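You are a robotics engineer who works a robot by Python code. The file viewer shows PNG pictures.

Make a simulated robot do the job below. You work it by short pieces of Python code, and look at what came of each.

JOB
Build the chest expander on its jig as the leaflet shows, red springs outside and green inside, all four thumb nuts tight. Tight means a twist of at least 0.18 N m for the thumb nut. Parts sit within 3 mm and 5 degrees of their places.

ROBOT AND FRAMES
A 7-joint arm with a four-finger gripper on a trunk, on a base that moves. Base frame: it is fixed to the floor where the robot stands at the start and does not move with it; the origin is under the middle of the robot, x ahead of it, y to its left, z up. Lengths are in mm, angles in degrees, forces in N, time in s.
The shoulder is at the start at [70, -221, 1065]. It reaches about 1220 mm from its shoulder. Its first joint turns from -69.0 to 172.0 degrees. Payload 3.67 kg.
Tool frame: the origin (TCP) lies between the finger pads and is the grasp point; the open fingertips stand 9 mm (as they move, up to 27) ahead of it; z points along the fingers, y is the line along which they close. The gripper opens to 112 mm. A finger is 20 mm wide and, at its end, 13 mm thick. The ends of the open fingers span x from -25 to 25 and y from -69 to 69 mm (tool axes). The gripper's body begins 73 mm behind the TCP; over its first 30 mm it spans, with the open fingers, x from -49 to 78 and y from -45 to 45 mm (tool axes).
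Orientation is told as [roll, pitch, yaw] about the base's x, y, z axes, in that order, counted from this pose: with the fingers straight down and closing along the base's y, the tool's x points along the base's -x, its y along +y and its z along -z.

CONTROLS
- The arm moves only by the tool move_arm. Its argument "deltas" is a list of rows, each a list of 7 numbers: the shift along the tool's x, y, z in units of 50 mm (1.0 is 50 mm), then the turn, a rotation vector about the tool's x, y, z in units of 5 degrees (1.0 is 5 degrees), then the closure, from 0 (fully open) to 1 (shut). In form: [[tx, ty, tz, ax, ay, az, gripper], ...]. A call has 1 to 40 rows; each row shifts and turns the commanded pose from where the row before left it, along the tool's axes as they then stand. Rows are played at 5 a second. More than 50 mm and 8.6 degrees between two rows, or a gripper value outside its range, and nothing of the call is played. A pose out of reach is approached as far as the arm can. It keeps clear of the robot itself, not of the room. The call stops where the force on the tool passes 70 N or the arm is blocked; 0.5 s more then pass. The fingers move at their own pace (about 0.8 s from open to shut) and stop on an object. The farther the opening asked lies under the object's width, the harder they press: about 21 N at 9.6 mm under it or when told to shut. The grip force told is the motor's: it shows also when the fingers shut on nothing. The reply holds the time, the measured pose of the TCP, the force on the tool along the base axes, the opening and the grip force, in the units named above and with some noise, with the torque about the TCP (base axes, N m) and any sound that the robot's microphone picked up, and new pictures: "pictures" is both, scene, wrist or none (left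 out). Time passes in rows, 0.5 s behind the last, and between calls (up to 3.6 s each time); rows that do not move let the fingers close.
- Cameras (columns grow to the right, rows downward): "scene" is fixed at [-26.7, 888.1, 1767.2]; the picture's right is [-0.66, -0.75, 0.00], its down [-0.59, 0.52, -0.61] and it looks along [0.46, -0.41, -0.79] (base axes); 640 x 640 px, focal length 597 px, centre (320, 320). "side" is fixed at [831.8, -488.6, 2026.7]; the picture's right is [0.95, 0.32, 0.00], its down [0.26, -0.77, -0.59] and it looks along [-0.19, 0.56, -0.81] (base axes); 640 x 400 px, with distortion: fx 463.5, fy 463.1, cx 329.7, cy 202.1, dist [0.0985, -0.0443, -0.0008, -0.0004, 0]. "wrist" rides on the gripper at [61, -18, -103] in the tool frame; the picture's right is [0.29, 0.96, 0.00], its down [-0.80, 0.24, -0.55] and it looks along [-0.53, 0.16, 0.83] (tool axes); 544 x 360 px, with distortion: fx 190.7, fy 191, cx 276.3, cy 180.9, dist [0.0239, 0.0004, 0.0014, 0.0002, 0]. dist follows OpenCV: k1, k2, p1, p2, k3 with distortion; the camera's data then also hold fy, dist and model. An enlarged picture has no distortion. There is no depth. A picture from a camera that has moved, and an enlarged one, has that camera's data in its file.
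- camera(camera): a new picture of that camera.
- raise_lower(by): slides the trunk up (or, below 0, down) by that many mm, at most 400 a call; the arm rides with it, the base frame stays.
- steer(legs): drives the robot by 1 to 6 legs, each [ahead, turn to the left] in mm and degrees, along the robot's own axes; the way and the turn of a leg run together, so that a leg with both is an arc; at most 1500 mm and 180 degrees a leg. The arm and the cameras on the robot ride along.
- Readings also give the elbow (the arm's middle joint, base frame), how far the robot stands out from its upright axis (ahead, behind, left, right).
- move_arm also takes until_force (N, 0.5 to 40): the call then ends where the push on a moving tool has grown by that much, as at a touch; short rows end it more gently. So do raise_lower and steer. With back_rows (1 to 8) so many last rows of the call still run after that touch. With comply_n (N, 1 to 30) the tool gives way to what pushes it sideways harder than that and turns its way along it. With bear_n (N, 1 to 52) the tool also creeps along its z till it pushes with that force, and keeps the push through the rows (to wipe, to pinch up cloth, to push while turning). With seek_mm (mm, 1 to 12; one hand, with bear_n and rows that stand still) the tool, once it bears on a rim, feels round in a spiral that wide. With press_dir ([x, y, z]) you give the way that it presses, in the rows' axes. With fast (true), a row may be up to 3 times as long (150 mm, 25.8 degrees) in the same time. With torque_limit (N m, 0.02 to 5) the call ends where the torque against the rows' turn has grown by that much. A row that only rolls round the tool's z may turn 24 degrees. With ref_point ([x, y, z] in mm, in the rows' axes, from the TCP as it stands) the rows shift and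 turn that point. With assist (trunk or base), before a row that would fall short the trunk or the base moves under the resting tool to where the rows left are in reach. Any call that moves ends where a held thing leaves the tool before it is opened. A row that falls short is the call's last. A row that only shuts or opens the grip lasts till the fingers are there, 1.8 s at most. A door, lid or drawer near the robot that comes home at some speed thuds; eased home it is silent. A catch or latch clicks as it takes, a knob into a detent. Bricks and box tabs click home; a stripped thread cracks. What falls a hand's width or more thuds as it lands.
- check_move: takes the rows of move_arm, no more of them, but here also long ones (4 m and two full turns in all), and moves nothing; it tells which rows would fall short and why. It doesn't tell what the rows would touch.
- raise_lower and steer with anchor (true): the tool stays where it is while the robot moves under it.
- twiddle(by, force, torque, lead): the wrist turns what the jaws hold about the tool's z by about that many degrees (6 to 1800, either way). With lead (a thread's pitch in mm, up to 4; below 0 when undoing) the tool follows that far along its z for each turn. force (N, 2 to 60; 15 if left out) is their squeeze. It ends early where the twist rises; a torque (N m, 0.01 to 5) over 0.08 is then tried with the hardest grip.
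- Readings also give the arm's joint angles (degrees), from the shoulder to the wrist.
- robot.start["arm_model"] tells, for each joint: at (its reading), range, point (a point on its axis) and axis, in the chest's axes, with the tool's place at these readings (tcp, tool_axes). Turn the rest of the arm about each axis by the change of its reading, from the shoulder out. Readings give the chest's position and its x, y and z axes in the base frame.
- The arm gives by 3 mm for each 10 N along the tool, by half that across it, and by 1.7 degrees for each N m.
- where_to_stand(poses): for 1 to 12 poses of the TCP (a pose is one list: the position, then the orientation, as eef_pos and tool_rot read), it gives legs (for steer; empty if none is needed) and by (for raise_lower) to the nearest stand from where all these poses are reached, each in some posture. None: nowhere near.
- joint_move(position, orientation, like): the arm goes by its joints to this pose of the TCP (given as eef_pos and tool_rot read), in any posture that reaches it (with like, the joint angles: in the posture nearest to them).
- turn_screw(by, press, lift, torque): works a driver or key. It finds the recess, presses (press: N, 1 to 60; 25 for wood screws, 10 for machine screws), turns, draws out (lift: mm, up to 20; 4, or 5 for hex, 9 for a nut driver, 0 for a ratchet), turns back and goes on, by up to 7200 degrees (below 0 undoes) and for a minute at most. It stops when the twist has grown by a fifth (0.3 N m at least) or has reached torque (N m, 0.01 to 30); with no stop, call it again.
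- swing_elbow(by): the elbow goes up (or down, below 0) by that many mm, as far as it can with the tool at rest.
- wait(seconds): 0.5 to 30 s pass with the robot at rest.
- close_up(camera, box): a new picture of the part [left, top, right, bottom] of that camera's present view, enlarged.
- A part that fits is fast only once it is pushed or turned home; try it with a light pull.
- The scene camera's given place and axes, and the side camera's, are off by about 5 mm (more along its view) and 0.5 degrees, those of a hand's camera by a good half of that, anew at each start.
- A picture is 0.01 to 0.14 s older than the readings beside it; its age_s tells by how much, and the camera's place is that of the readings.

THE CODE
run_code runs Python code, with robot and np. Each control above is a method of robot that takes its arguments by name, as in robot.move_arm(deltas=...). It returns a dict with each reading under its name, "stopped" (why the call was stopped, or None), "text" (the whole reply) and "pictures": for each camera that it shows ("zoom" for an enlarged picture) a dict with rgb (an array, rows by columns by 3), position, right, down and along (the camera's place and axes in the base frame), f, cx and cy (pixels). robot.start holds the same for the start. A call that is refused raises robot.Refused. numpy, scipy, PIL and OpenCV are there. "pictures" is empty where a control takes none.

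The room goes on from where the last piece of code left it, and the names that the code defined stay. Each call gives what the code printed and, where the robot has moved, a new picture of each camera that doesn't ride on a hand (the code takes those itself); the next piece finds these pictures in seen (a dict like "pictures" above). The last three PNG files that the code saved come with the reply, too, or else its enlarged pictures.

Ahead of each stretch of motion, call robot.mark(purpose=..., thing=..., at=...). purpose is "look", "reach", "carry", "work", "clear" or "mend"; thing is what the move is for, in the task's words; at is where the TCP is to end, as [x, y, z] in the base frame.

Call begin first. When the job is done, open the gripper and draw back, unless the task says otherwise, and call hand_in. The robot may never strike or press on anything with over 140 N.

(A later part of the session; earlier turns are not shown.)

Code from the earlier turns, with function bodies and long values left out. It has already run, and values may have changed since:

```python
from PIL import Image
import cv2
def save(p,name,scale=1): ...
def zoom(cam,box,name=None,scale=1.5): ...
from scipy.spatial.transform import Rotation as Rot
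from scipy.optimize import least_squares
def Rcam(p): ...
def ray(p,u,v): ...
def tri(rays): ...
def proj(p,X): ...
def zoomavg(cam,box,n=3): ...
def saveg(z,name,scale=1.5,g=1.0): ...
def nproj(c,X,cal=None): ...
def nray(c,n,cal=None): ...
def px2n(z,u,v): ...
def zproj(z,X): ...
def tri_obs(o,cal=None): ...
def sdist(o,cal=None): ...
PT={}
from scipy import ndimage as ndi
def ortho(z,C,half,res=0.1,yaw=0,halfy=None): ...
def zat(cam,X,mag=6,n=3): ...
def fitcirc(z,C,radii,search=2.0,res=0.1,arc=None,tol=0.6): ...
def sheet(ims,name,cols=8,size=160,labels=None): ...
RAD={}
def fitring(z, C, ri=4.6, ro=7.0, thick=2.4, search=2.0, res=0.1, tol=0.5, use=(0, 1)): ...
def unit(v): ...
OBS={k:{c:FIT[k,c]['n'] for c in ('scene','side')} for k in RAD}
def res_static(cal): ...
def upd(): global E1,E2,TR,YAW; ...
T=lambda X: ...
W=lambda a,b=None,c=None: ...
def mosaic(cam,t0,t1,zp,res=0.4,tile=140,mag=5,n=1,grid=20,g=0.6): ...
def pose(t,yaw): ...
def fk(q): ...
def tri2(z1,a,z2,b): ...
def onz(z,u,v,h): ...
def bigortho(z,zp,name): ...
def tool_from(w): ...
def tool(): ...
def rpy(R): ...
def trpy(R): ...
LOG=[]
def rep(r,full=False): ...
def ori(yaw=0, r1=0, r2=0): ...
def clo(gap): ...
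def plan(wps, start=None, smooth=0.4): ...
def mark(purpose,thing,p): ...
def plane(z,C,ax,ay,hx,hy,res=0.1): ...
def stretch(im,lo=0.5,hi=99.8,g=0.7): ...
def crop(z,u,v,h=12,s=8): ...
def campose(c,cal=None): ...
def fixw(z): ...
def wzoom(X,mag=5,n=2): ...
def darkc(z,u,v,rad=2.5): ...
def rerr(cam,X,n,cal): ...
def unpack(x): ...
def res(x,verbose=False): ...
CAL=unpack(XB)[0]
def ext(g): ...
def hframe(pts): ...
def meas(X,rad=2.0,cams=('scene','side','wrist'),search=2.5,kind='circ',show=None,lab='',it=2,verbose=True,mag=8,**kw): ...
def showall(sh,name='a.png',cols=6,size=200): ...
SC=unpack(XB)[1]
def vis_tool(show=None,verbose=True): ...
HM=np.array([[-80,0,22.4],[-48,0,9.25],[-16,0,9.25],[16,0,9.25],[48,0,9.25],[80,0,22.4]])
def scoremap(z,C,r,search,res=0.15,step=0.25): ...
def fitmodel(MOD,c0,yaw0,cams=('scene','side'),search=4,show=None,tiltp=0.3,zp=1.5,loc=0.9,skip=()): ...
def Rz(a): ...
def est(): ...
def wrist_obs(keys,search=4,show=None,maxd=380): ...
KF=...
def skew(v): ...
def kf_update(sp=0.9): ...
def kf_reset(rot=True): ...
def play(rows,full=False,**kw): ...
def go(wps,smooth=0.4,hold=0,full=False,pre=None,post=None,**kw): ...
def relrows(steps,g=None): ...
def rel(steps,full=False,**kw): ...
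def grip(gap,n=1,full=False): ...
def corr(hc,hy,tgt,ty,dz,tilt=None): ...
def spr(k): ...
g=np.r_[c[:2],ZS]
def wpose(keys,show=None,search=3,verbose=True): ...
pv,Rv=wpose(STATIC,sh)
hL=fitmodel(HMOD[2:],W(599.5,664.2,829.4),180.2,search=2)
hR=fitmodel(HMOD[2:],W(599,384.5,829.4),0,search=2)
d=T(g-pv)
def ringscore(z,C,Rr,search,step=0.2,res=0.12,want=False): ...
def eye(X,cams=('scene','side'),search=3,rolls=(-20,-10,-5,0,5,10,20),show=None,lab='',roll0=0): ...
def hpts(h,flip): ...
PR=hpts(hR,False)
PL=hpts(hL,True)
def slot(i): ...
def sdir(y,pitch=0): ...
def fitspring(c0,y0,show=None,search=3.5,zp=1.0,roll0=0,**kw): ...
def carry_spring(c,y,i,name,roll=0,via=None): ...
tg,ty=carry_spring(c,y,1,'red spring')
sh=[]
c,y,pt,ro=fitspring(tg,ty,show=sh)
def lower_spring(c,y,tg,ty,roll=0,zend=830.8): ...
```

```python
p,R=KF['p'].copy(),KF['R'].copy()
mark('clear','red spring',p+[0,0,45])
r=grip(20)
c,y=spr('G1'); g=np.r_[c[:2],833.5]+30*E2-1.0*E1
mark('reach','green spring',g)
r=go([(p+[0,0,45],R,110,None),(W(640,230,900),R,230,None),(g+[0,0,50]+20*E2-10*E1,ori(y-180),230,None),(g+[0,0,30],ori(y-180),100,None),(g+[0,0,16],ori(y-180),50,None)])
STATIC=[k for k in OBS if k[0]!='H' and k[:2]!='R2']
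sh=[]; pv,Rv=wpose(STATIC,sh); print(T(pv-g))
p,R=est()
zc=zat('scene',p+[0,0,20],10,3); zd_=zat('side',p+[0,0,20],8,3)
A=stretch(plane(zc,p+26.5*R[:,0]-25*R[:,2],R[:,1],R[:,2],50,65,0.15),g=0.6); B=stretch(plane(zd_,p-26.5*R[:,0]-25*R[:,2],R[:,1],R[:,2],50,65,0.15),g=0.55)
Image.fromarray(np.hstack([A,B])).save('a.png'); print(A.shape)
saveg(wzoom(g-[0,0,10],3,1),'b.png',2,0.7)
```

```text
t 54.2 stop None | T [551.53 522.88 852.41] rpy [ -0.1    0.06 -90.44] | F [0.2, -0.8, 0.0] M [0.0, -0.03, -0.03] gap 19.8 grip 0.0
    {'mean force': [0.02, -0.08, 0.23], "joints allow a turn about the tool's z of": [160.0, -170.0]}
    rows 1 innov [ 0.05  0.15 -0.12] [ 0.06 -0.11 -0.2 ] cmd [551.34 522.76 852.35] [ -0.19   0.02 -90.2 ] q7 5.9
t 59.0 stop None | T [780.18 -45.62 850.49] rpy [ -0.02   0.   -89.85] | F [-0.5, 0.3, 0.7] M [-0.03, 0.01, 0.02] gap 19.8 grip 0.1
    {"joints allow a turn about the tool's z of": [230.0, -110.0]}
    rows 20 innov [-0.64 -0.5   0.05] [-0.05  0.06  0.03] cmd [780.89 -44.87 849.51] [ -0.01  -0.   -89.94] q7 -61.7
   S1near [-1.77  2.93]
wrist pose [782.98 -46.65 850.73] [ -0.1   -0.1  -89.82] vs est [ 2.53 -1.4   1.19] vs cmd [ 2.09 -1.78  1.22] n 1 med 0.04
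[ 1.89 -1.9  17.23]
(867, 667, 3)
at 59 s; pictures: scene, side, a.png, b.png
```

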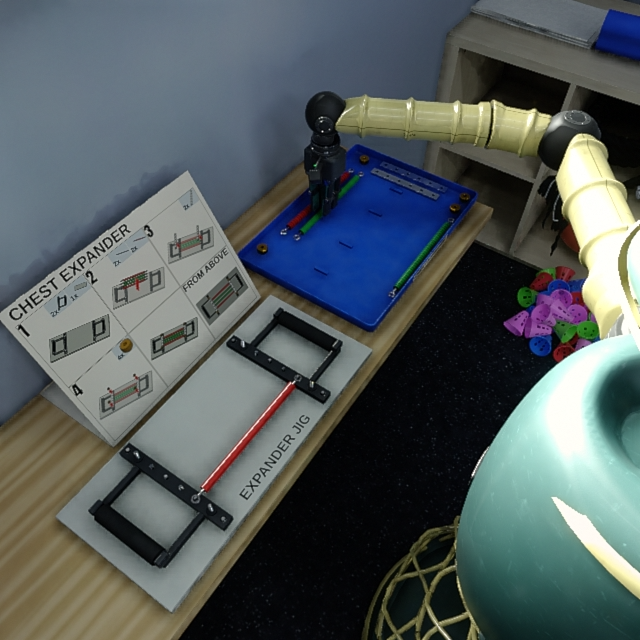

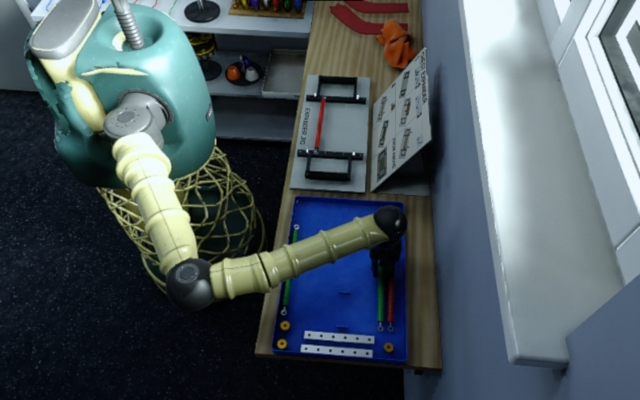

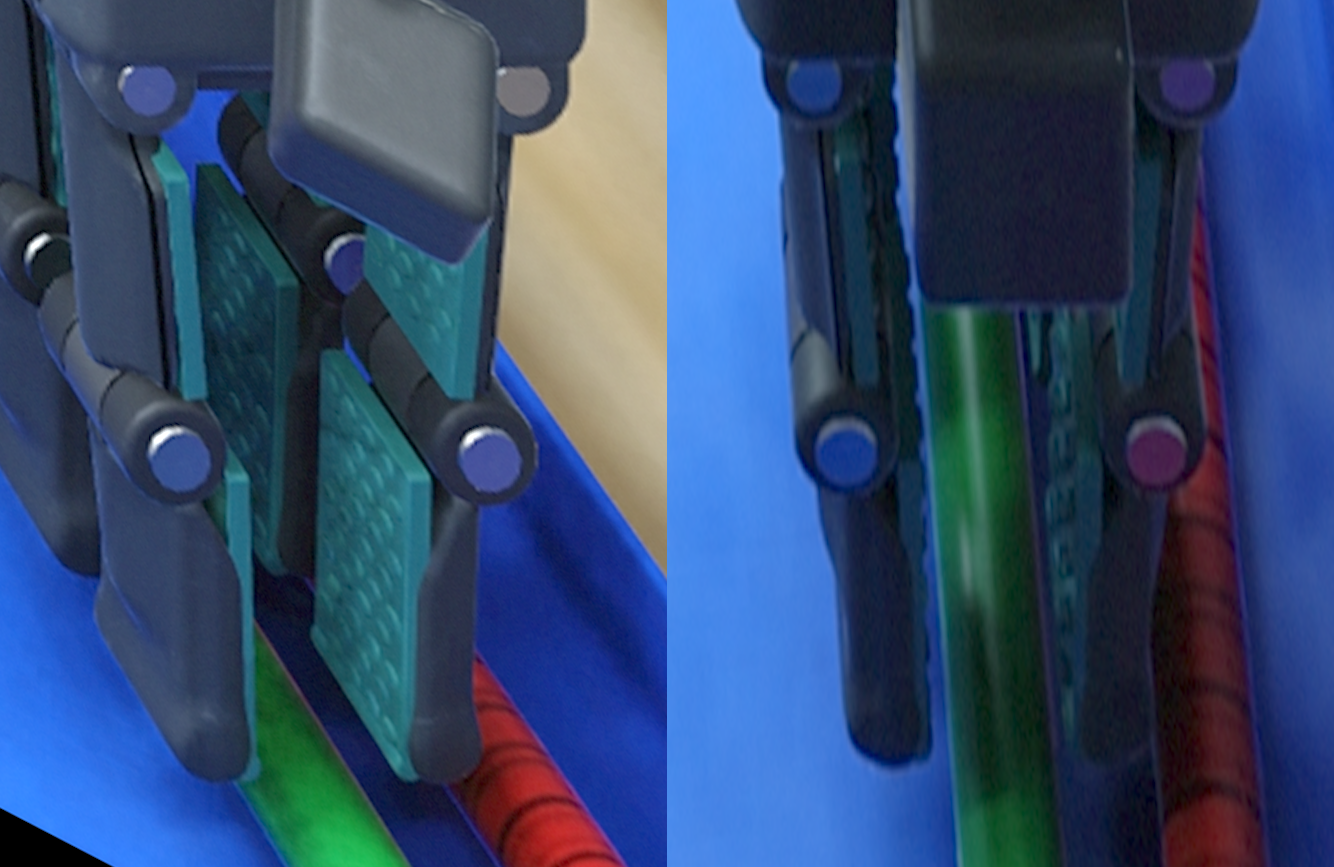

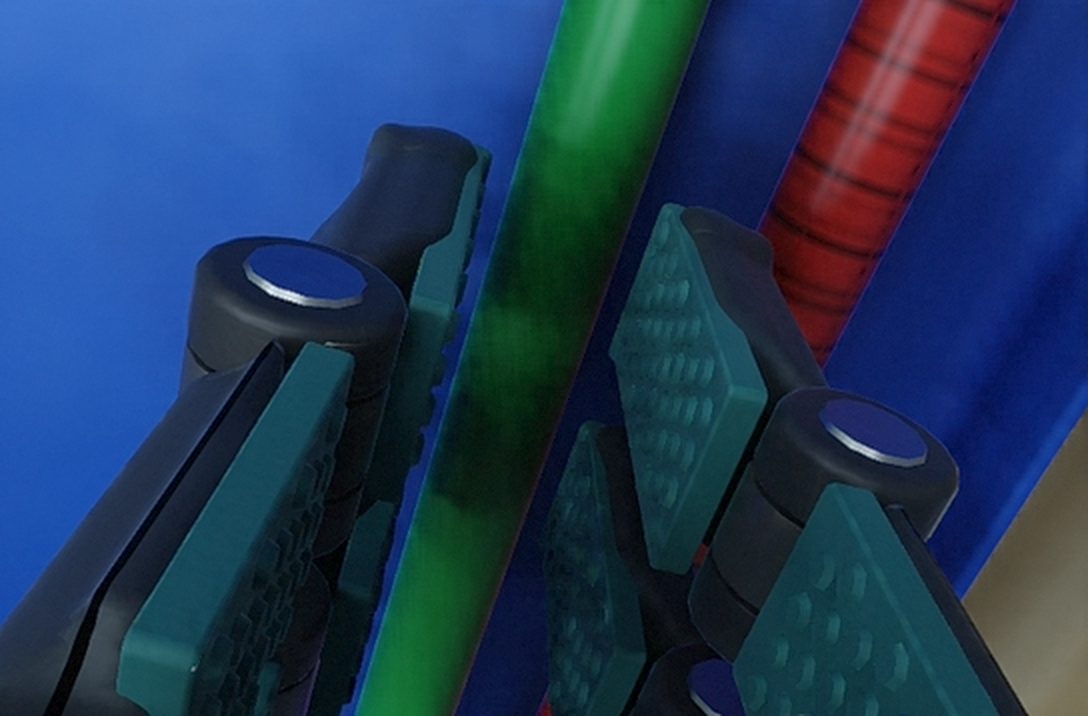

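```python
def knz(gap): return -76.9+np.sqrt(55.7**2-(gap/2+13.5-28.2)**2)
def ext(gap): return knz(gap)+48.3
def circ_plane(z,C,ax,ay,r,search,res=0.12,step=0.1,arc=(0,360)):
    half=r+search+2
    g=np.sqrt(np.clip(plane(z,C,ax,ay,half,half,res),0,None)/255)
    gx=ndi.gaussian_filter(g,(2,2,0),order=(0,1,0)); gy=ndi.gaussian_filter(g,(2,2,0),order=(1,0,0))
    th=np.radians(np.arange(arc[0],arc[1],7.5)); cs,sn=np.cos(th),np.sin(th); c0=half/res
    off=np.arange(-search,search+1e-6,step); ox,oy=np.meshgrid(off,off)
    x=c0+(ox[...,None]+r*cs)/res; y=c0+(oy[...,None]+r*sn)/res; o=0
    for ch in range(3):
        a=ndi.map_coordinates(gx[...,ch],[y,x],order=1)*cs+ndi.map_coordinates(gy[...,ch],[y,x],order=1)*sn; o=o+a*a
    sc=(np.minimum(o,0.035**2)**0.25).mean(-1); sc=ndi.gaussian_filter(sc,1.0)
    i=np.unravel_index(sc.argmax(),sc.shape)
    vis=stretch(g,g=1).copy()
    for a in range(0,len(th),2): cv2.circle(vis,(int(round(c0+(ox[i]+r*cs[a])/res)),int(round(c0+(oy[i]+r*sn[a])/res))),1,(255,255,0),-1)
    return sc[i],C+ox[i]*ax+oy[i]*ay,vis
KX=26.5
def kpose(show=None,search=2.5):
    p,R=est(); p=(2*p+KF['p'])/3; gap=LOG[-1][0]['finger_gap']; obs=[]
    for c in ('scene','side'):
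        z=zat(c,p-45*R[:,2],8,3); P,_=campose(c); v=unit(P-p)@R
        sx=np.sign(v[0])
        if abs(v[0])>0.22:
            for sy in (1,-1):
                m=np.array([sx*KX,sy*(gap/2+13.5),knz(gap)])
                sc,X,vis=circ_plane(z,p+R@m,R[:,1],R[:,2],4.25,search,arc=(-30,211))
                ok=sc>0.13
                if show is not None: show.append((vis,f'{c[:2]} {sc:.2f} {ok}'))
                if ok: obs.append((c,m,nproj(c,X)[0],0.15))
        if abs(v[1])>0.35:
            sy=np.sign(v[1])
            for sx in (1,-1):
                m=SC[1]*[sx,sy,1]; X=p+R@m
                im=np.sqrt(plane(z,X,R[:,0],R[:,2],6,6,0.1).mean(2).clip(0))
                im=np.minimum(im,np.percentile(im,95))
                yy,xx=np.mgrid[-25:26,-25:26]*0.1; rr=np.hypot(xx,yy)
                k=((rr>1.2)&(rr<1.9))/((rr>1.2)&(rr<1.9)).sum()-(rr<0.75)/(rr<0.75).sum()
                sc=cv2.filter2D(im,-1,k.astype(np.float32))[25:-25,25:-25]
                i=np.unravel_index(sc.argmax(),sc.shape); dx,dz=(i[1]-35)*0.1,(i[0]-35)*0.1; ok=sc[i]>0.5
                if show is not None:
                    vv=stretch(np.dstack([im]*3)).copy(); cv2.drawMarker(vv,(int(i[1]+25),int(i[0]+25)),(255,0,0),cv2.MARKER_CROSS,8,1); show.append((vv,f'{c[:2]} scr {sc[i]:.2f} {ok}'))
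                if ok: obs.append((c,m,nproj(c,X+dx*R[:,0]+dz*R[:,2])[0],0.25))
    f=lambda d:np.r_[np.ravel([rerr(c,p+d+R@m,n,CAL)/s_ for c,m,n,s_ in obs]),d/0.9]
    s=least_squares(f,np.zeros(3),loss='soft_l1'); s=least_squares(f,s.x,loss='cauchy',f_scale=2)
    print('seen pose',T(p+s.x),trpy(R),'vs cmd',T(p+s.x-KF['p']),[o[0][:2] for o in obs],np.round(s.fun[:-3]*0.15,1))
    return p+s.x,R
sh=[]; pv,Rv=kpose(sh); showall(sh,cols=4); print(T(pv-g))
```

```text
seen pose [780.61 -44.85 849.1 ] [ -0.06  -0.05 -89.9 ] vs cmd [-0.29  0.02 -0.41] ['sc', 'sc', 'sc', 'sc', 'si', 'si'] [-0.1 -0.1  0.1  0.  -0.1  0.1 -0.  -0.   0.1  0.1 -0.2 -0.1]
[-0.49 -0.11 15.6 ]
at 59 s; pictures: a.png
```

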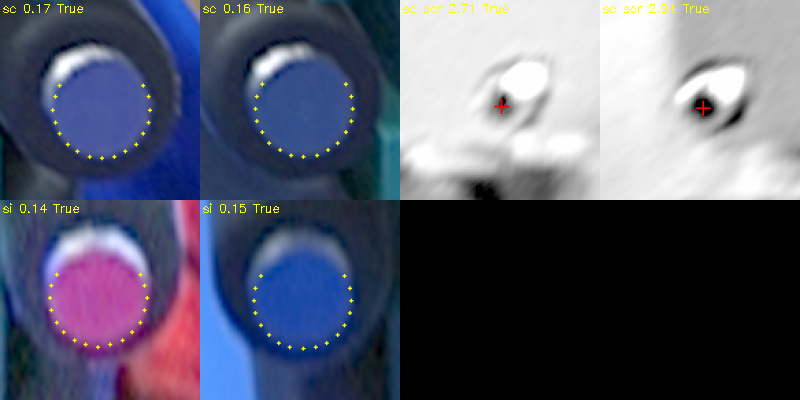

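```python
d=T(g-pv)
r=rel([([d[0],0,-4],)]+[([0,0,(d[2]+3)/3],)]*3,until_force=3)
pv,Rv=kpose()
if not r['stopped']:
    e=T(c-pv)[0]
    r=rel([([e,0,0],None,1.0),([0,0,0],)])
    pv,Rv=kpose()
sh=[]; c,y,pt,ro=fitspring(*spr('G1'),show=sh); o=fitspring(*spr('R1'),show=sh); showall(sh,cols=4,size=220)
```

```text
t 60.3 stop None | T [780.7  -44.38 832.01] rpy [ -0.04  -0.02 -89.71] | F [-0.3, -0.7, 0.2] M [-0.01, 0.02, 0.0] gap 19.8 grip 0.0
    {"joints allow a turn about the tool's z of": [230.0, -110.0]}
    rows 4 innov [-0.42  0.64 -0.51] [-0.06  0.07  0.11] cmd [781.33 -44.76 832.77] [ -0.02   0.   -89.94] q7 -61.6
seen pose [781.3  -43.45 832.47] [ -0.07  -0.06 -89.83] vs cmd [-0.02  1.32 -0.31] ['sc', 'sc', 'sc', 'sc', 'si'] [-0.1 -0.1  0.1 -0.  -0.1  0.  -0.1  0.  -0.1  0. ]
t 61.1 stop None | T [782.78 -45.67 832.91] rpy [ -0.03  -0.02 -89.8 ] | F [-0.5, -0.3, 0.2] M [0.02, 0.01, 0.01] gap 15.7 grip 20.5
    {"joints allow a turn about the tool's z of": [230.0, -110.0]}
    rows 2 innov [ 0.17 -0.44 -0.02] [-0.01  0.05  0.06] cmd [782.15 -44.83 832.77] [ -0.02  -0.   -89.94] q7 -61.7
seen pose [782.68 -44.42 832.02] [ -0.07  -0.01 -89.88] vs cmd [ 0.53  0.4  -0.75] ['sc', 'sc', 'sc', 'sc'] [-0.3 -0.4  0.7  0.2  0.  -0.   0.1  0. ]
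a [781.77  65.75 810.84] roll 0 res [0] ['scene']
b [ 782.73 -214.4   810.94] roll 0 res [0.08 0.08] ['scene', 'side']
spring at [782.24 -74.31 810.91] yaw 90.2 pitch -0.01 res [-0.    0.    0.07  0.02  0.07 -0.02]
a [816.27  67.33 810.9 ] roll 0 res [0] ['scene']
b [ 808.94 -212.91  810.88] roll 0 res [0.03 0.03] ['scene', 'side']
spring at [812.65 -72.85 810.82] yaw 88.48 pitch -0.03 res [ 0.   -0.    0.03  0.01  0.03 -0.01]
at 61 s; pictures: scene, side, a.png
```

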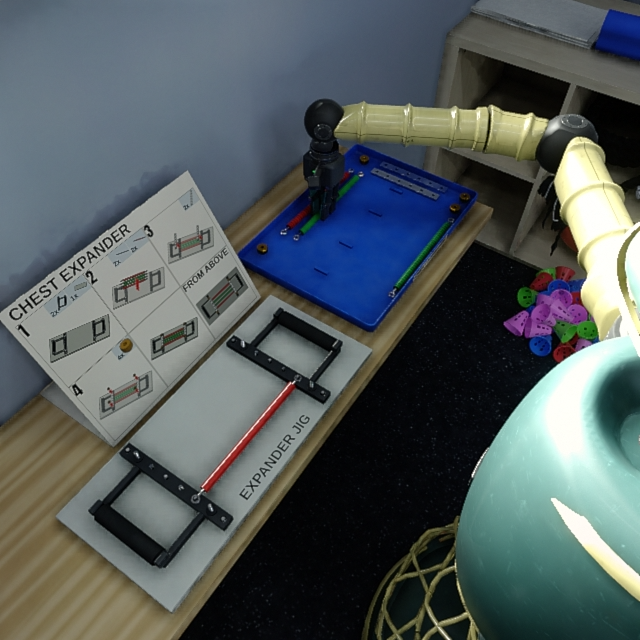

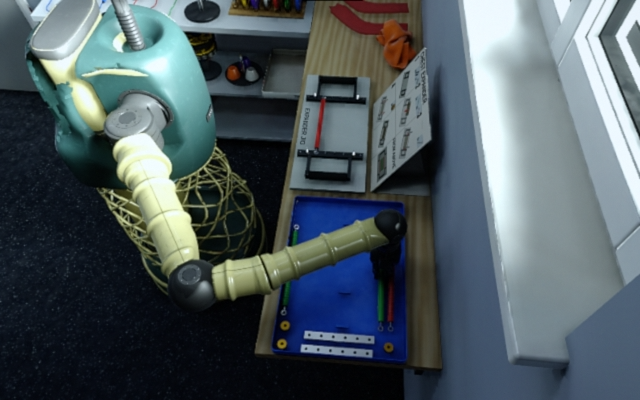

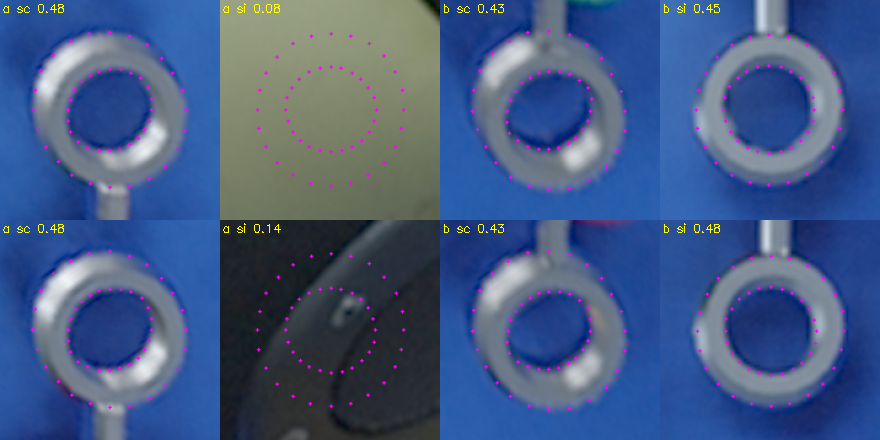

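```python
tg,ty=carry_spring(c,y,2,'green spring',via=(720,80))
sh=[]; c,y,pt,ro=fitspring(tg,ty,show=sh); pv,Rv=kpose(sh); showall(sh,cols=4,size=220); print('off',T(c-tg),y-ty)
```

```text
t 66.5 stop None | T [581.52 553.43 865.53] rpy [  0.17  -0.17 -90.39] | F [0.1, 0.7, -1.7] M [0.09, -0.01, -0.02] gap 15.7 grip 20.9
    {"joints allow a turn about the tool's z of": [170.0, -170.0]}
    rows 22 innov [-1.48  0.39 -1.38] [-0.13 -0.15 -0.1 ] cmd [582.96 553.87 866.51] [ -0.    -0.02 -90.26] q7 3.3
a [582.03 665.   845.06] roll 5 res [0] ['scene']
b [581.12 384.5  845.05] roll 0 res [0] ['scene']
spring at [581.47 524.88 845.3 ] yaw 89.77 pitch -0.1 res [ 0.01 -0.02 -0.01  0.02]
seen pose [582.69 554.8  865.82] [  0.13  -0.13 -90.37] vs cmd [-0.27  0.93 -0.69] ['sc', 'sc', 'sc'] [ 0.3  0.1 -0.1 -0.1 -0.1 -0.1]
off [-1.73  0.53  0.25] -0.09598558624472275
at 67 s; pictures: scene, side, a.png
```

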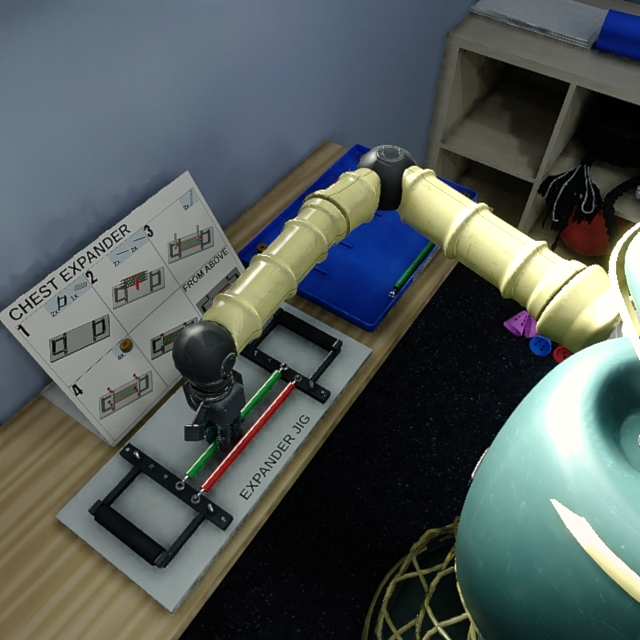

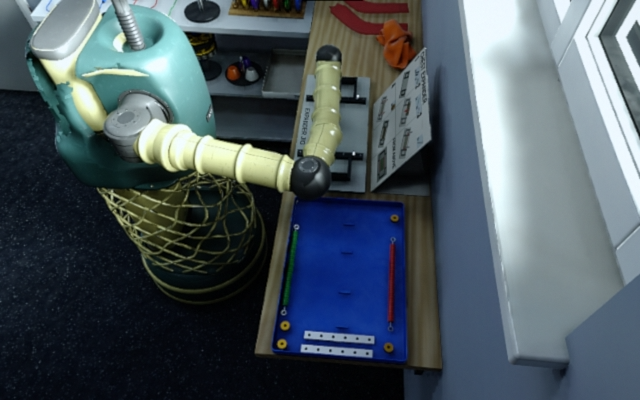

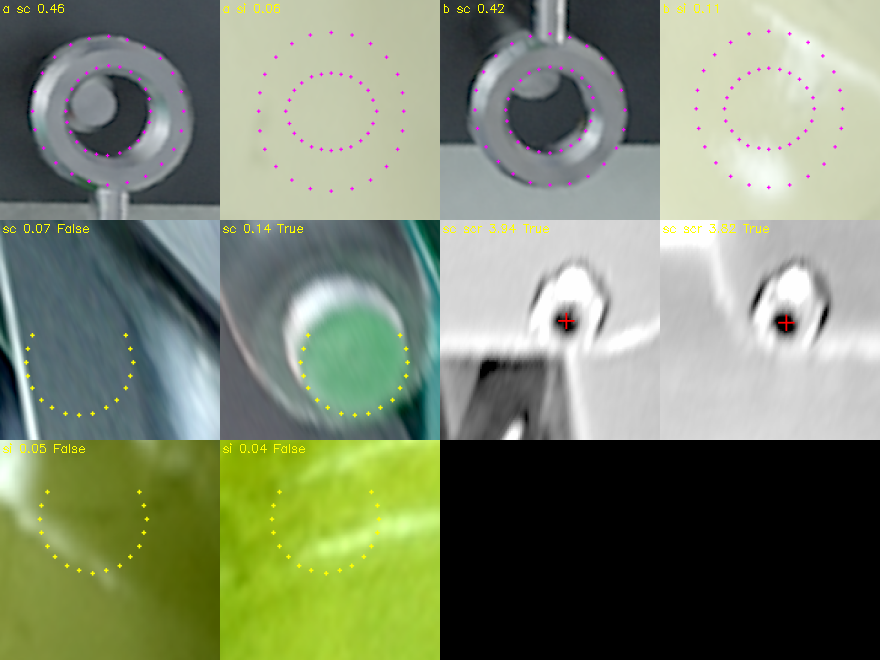

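```python
c=c+W(0.25,-0.2,-0.5)
o=lower_spring(c,y,tg,ty,zend=831.0)
```

```text
t 67.8 stop None | T [583.35 553.96 854.02] rpy [  0.    -0.11 -90.33] | F [-1.4, -0.3, 1.0] M [0.13, 0.04, 0.07] gap 15.7 grip 21.0
    {"joints allow a turn about the tool's z of": [170.0, -170.0]}
    rows 5 innov [-0.35  0.87  0.74] [-0.03 -0.   -0.18] cmd [584.36 553.67 852.87] [ -0.    -0.02 -90.17] q7 3.0
a [584.73 664.25 831.  ] roll 0 res [0] ['scene']
b [583.47 383.8  831.  ] roll 0 res [0] ['scene']
spring at [584.   524.14 831.22] yaw 89.71 pitch -0.08 res [ 0.01 -0.01 -0.01  0.02]
off [  0.8   -0.21 -13.82]
at 68 s; pictures: scene, side, a.png
```

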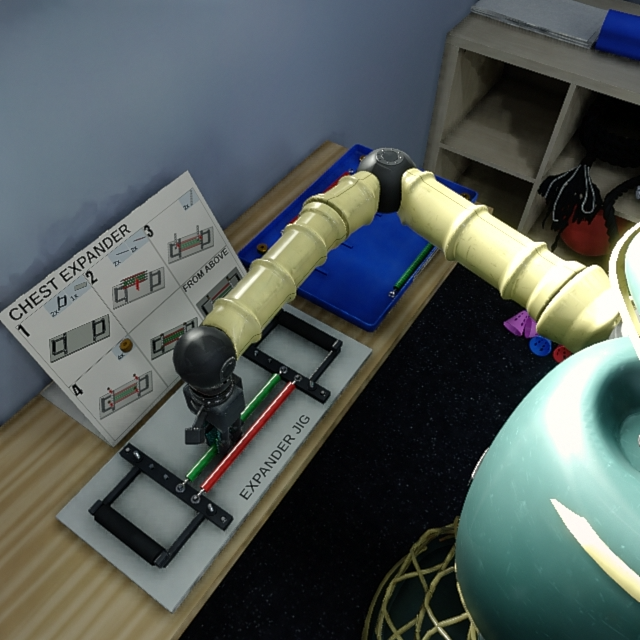

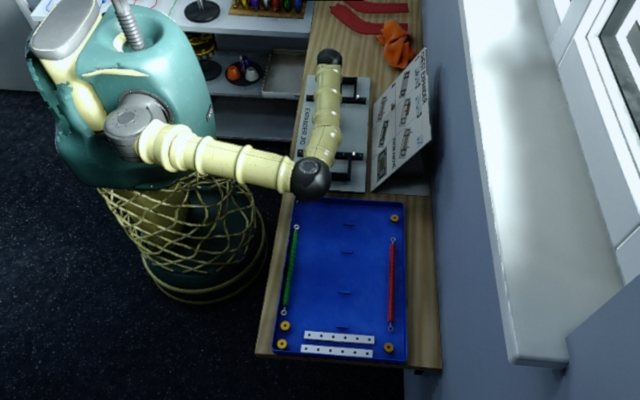

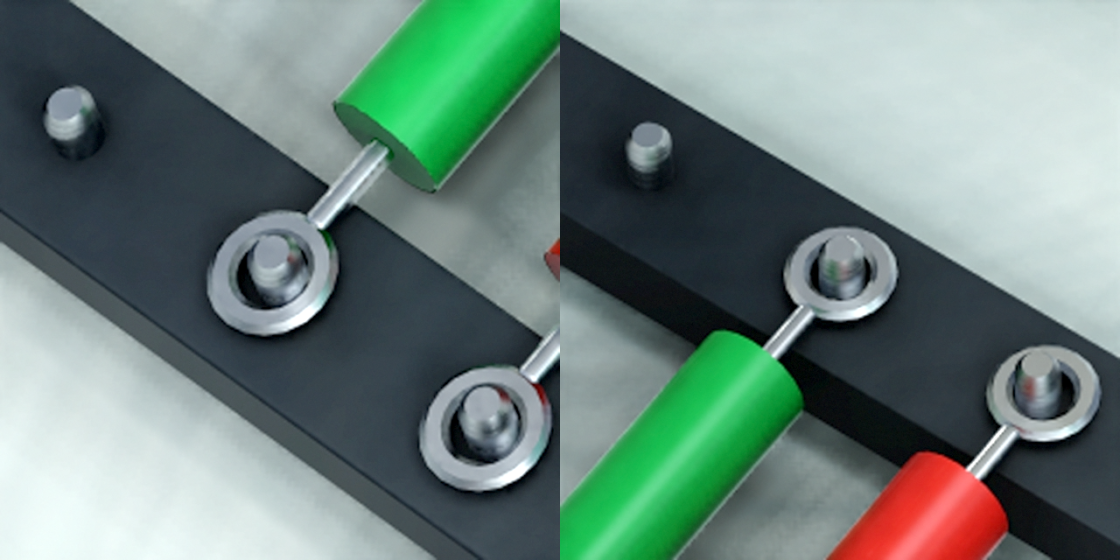

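```python
def gridpatch(cam,tc,half=30,res=0.1,grid=5,mag=12,g=0.6,polys=()):
    C=W(tc); z=wzoom(C,4,1) if cam=='wrist' else zat(cam,C,mag,2)
    M=((ortho(z,C,half,res,YAW).clip(0,255)/255)**g*255).astype(np.uint8).copy()
    px=lambda a,b:(int(round((a-tc[0]+half)/res)),int(round((tc[1]+half-b)/res)))
    if grid:
        for a in range(int(np.ceil((tc[0]-half)/grid))*grid,int(tc[0]+half),grid):
            if a%10==0: cv2.putText(M,str(a),(px(a,0)[0]-12,10),0,0.38,(255,255,0),1)
            for b in range(int(np.ceil((tc[1]-half)/grid))*grid,int(tc[1]+half),grid):
                cv2.drawMarker(M,px(a,b),(255,255,0),cv2.MARKER_CROSS,4,1)
        for b in range(int(np.ceil((tc[1]-half)/10))*10,int(tc[1]+half),10): cv2.putText(M,str(b),(0,px(0,b)[1]+4),0,0.38,(255,255,0),1)
    for P in polys: cv2.polylines(M,[np.array([px(a,b) for a,b in P],np.int32)],True,(255,80,80),1)
    return M
def footprint(p,R,gap,th=13):
    out=[]
    for sx in (1,-1):
        for sy in (1,-1):
            out.append([T(p+R@np.array([sx*a,sy*b,ext(gap)]))[:2] for a,b in ((5,gap/2),(25,gap/2),(25,gap/2+th),(5,gap/2+th))])
    return out
Re=ori(-149); ge=np.r_[PT['G2a'][:2],833.5]+23.5*Re[:,0]
fp=footprint(ge,Re,19)
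A=[gridpatch(c,[520,90,826.5],polys=fp) for c in ('scene','side')]; B=[gridpatch(c,[520,90,810.9],polys=fp) for c in ('scene','side')]
Image.fromarray(np.vstack([np.hstack(A),np.hstack(B)])).save('a.png')
```

```text
at 68 s; pictures: a.png
```

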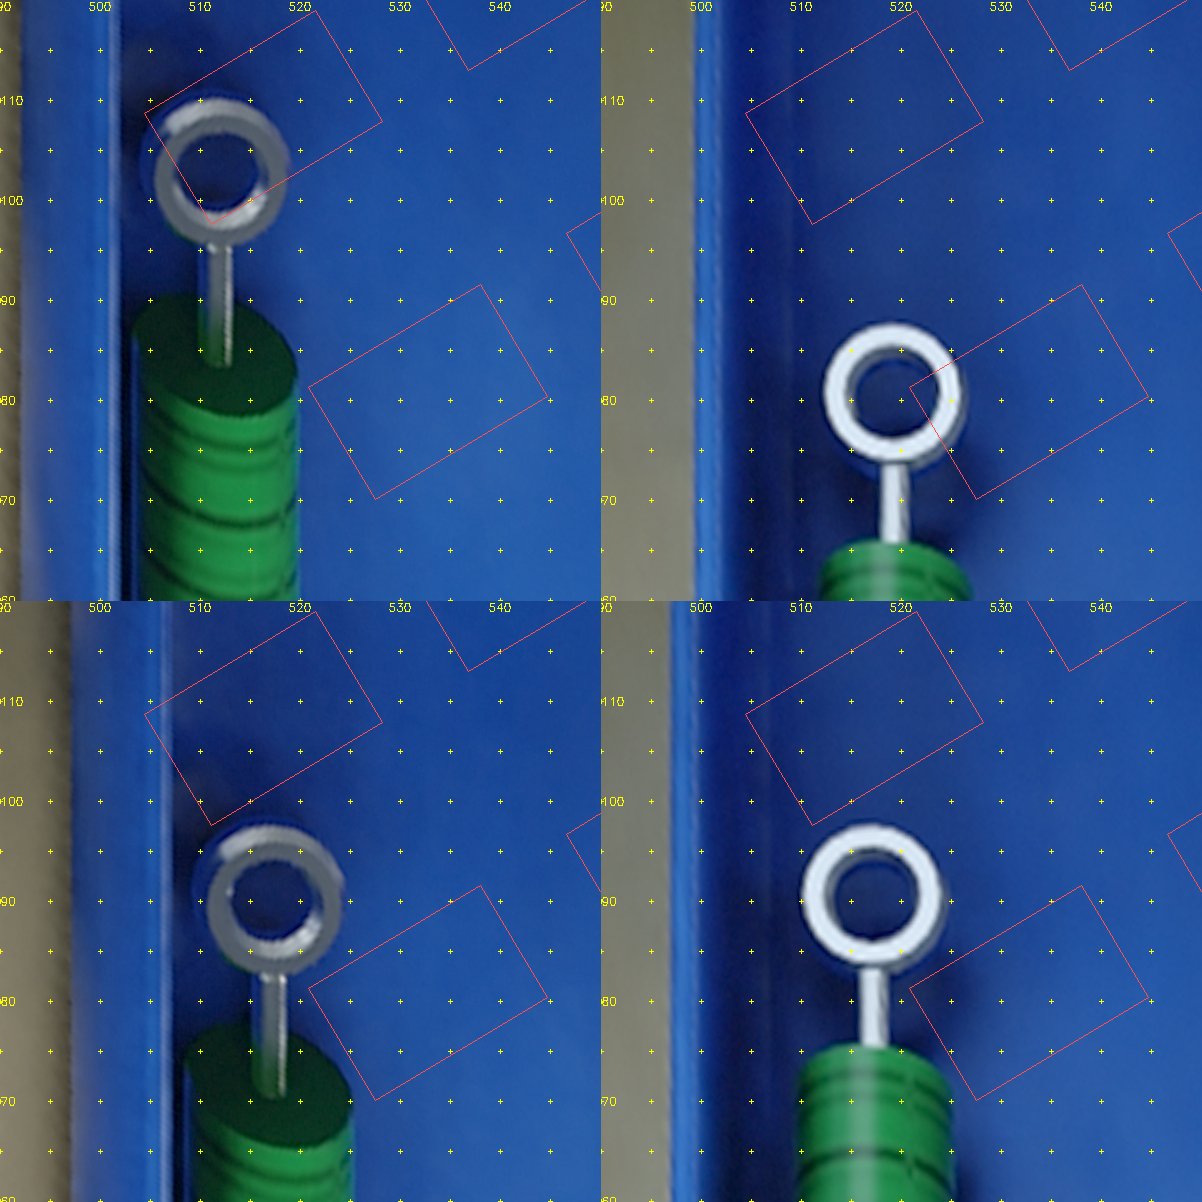

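```python
p,R=KF['p'].copy(),KF['R'].copy()
mark('clear','green spring',p+[0,0,45])
r=grip(19.3)
Re=ori(-149); ge=np.r_[PT['G2a'][:2],833.0]+22.8*Re[:,0]
mark('reach','eye of the second green spring',ge)
r=go([(p+[0,0,20],R,70,None),(p+[0,0,45],R,120,None),(ge+[0,0,62]+20*E2,Re,230,None),(ge+[0,0,40],Re,100,None),(ge+[0,0,25],Re,50,None)])
sh=[]; pv,Rv=kpose(sh); showall(sh,cols=4); print(T(pv-ge))
```

```text
t 68.6 stop None | T [583.59 553.82 853.79] rpy [ -0.01  -0.09 -90.33] | F [0.0, -0.6, 0.0] M [0.0, 0.01, 0.01] gap 19.5 grip 0.0
    {'mean force': [-0.27, 0.02, 0.12], "joints allow a turn about the tool's z of": [170.0, -170.0]}
    rows 1 innov [-0.06  0.58  0.38] [-0.03  0.   -0.17] cmd [584.37 553.77 852.94] [ -0.01  -0.02 -90.18] q7 3.0
t 72.5 stop None | T [535.75 100.56 857.25] rpy [  -0.13   -0.27 -148.92] | F [0.5, -0.3, 0.0] M [0.0, -0.01, 0.0] gap 19.5 grip 0.0
    {"joints allow a turn about the tool's z of": [140.0, -200.0]}
    rows 17 innov [-0.82 -1.18 -0.62] [-0.02  0.26  0.11] cmd [536.64 101.76 857.9 ] [  -0.01   -0.01 -149.  ] q7 26.9
seen pose [536.38 101.04 857.64] [  -0.11   -0.24 -148.89] vs cmd [-0.26 -0.73 -0.25] ['sc', 'sc', 'si', 'si'] [ 0.1  0.   0.1  0.   0.1 -0.   0.1 -0. ]
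[-0.4  -0.9  24.64]
at 72 s; pictures: scene, side, a.png
```

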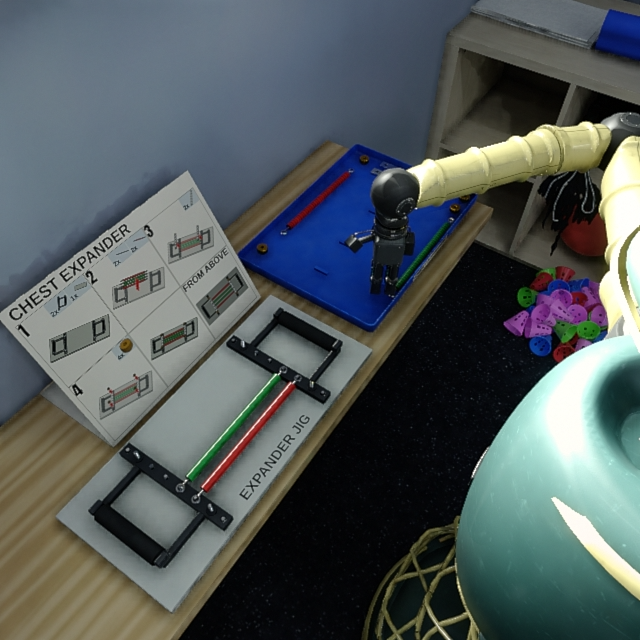

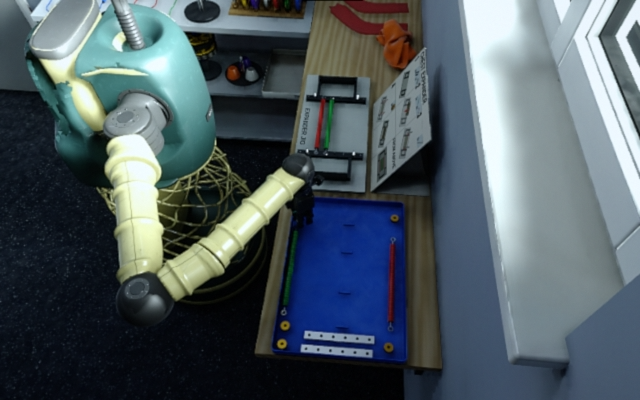

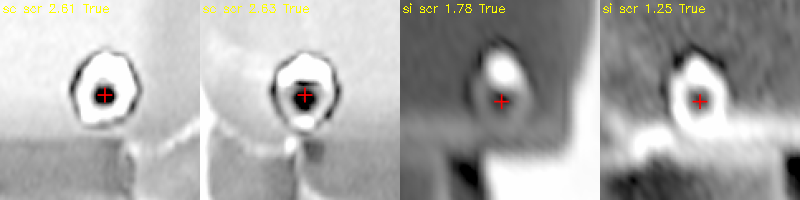

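```python
d=T(ge-pv)
r=rel([([d[0],d[1]*0.8,-5],)]+[([0,0,(d[2]+5)/5],)]*5,until_force=2.5)
pv,Rv=kpose(); print(T(pv-ge),(PT['G2a']-pv)@Rv)
sheet([stretch(zat(c,PT['G2a']+[0,0,8],14,2)['rgb'][:, :640] if c=='scene' else zat(c,PT['G2a']+[0,0,8],10,2)['rgb'][:,120:520],g=0.55) for c in ('scene','side')],'a.png',2,600)
saveg(wzoom(PT['G2a'],5,1),'b.png',1.8,0.6)
```

```text
t 74.0 stop None | T [537.42 102.2  833.4 ] rpy [  -0.05   -0.2  -149.1 ] | F [-0.2, 0.5, -0.1] M [0.0, -0.01, 0.05] gap 19.5 grip 0.0
    {"joints allow a turn about the tool's z of": [140.0, -200.0]}
    rows 6 innov [ 0.6  -0.19  0.34] [-0.04  0.19  0.02] cmd [537.15 102.45 833.34] [  -0.02   -0.03 -148.99] q7 27.0
seen pose [537.75 102.2  833.67] [  -0.08   -0.2  -148.98] vs cmd [ 0.59 -0.25  0.33] ['sc', 'sc', 'si', 'si'] [ 0. -0.  0.  0. -0.  0.  0. -0.]
[0.97 0.26 0.67] [-23.69  -0.25  22.82]
at 74 s; pictures: scene, side, a.png, b.png
```

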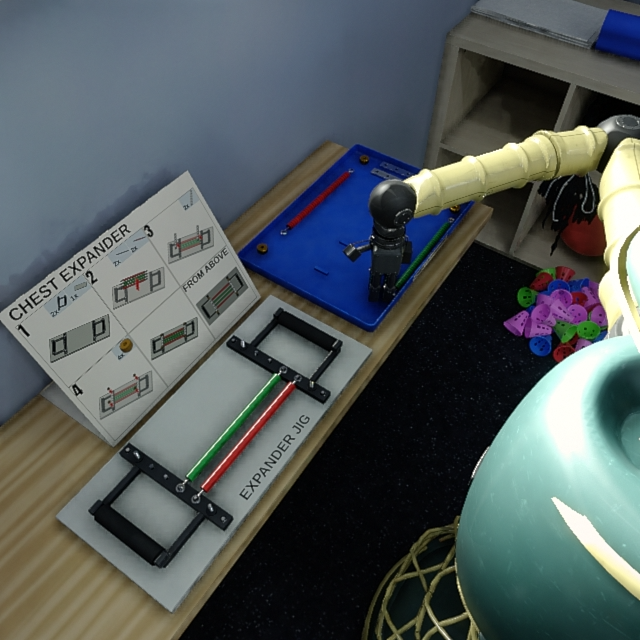

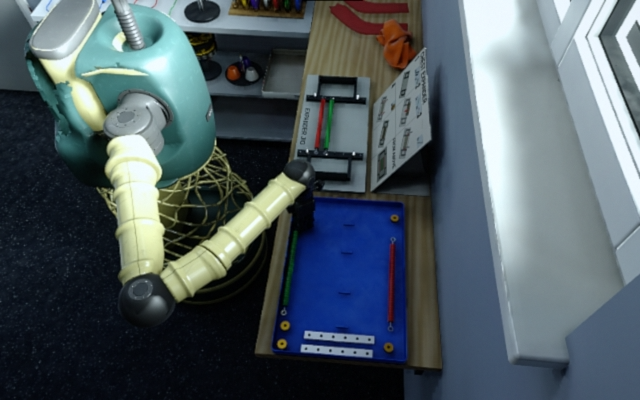

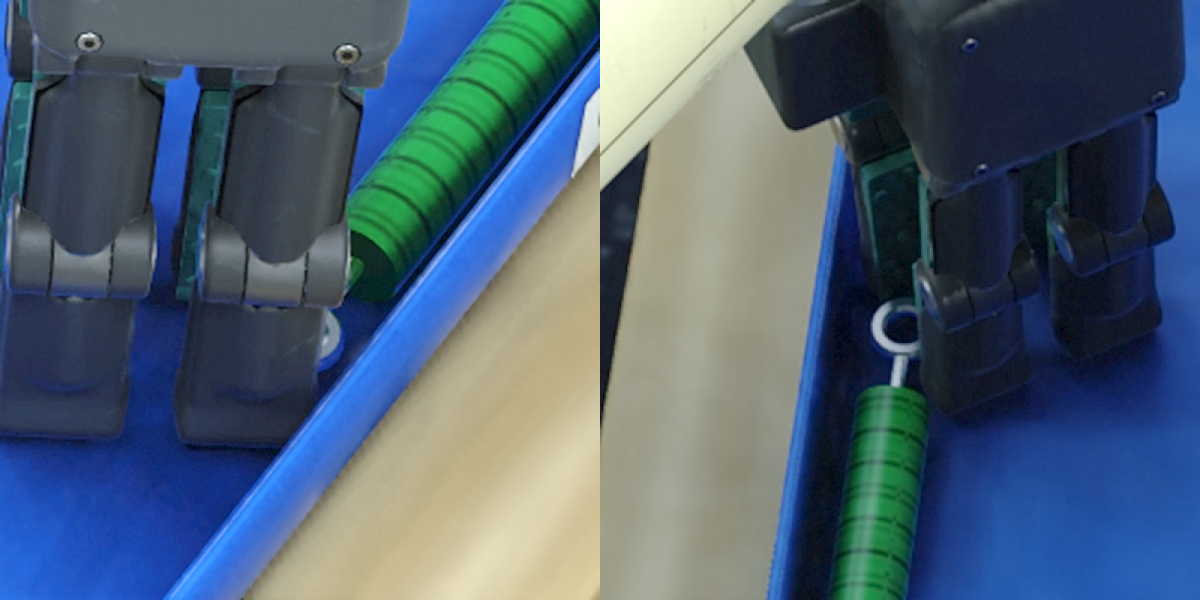

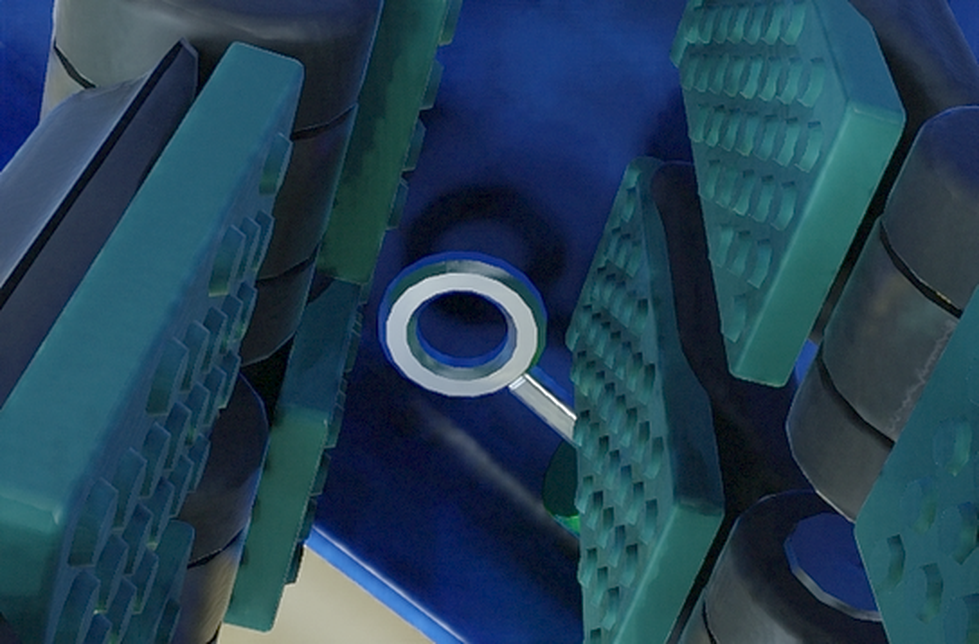

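```python
dd=T(-0.8*Rv[:,0]-0.25*Rv[:,1])
r=rel([([dd[0],dd[1],-0.3],),([0,0,0],None,clo(6))])
print(r['finger_gap'])
if 11<r['finger_gap']<15.5:
    mark('work','second green spring, off the tray wall',KF['p']+16*E1)
    r=rel([([2,0,0],),([4,0,0],),([4,0,0],),([4,0,0],),([2,0,0],)],until_force=6)
    sh=[]; eb=eye(PT['G2b']+14*E1,show=sh,search=6); showall(sh,'c.png',cols=2)
saveg(zat('side',W(540,-50,811),3,1),'a.png',1.8,0.6)
saveg(wzoom(PT['G2a']+16*E1,5,1),'b.png',1.8,0.6)
```

```text
t 75.1 stop None | T [535.95 102.02 833.35] rpy [  -0.02   -0.15 -148.99] | F [-0.7, 0.6, 1.3] M [-0.02, 0.0, -0.03] gap 15.4 grip 15.3
    {"joints allow a turn about the tool's z of": [140.0, -200.0]}
    rows 2 innov [0.29 0.07 0.48] [0.01 0.18 0.02] cmd [536.39 102.26 833.14] [  -0.02   -0.04 -148.99] q7 27.1
15.4
t 76.5 stop None | T [553.41 101.77 832.96] rpy [  -0.18   -0.29 -149.02] | F [-0.5, 1.6, 1.5] M [-0.02, 0.05, -0.02] gap 15.4 grip 15.4
    {"joints allow a turn about the tool's z of": [140.0, -190.0]}
    rows 5 innov [ 0.5  -0.05  0.09] [ 0.04  0.26 -0.1 ] cmd [552.46 102.25 833.16] [  -0.03   -0.06 -148.99] q7 26.4
 [ 532.64 -189.59  810.92] roll 0 res [0.1 0.1] ['scene', 'side']
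at 77 s; pictures: scene, side, c.png, a.png, b.png
```

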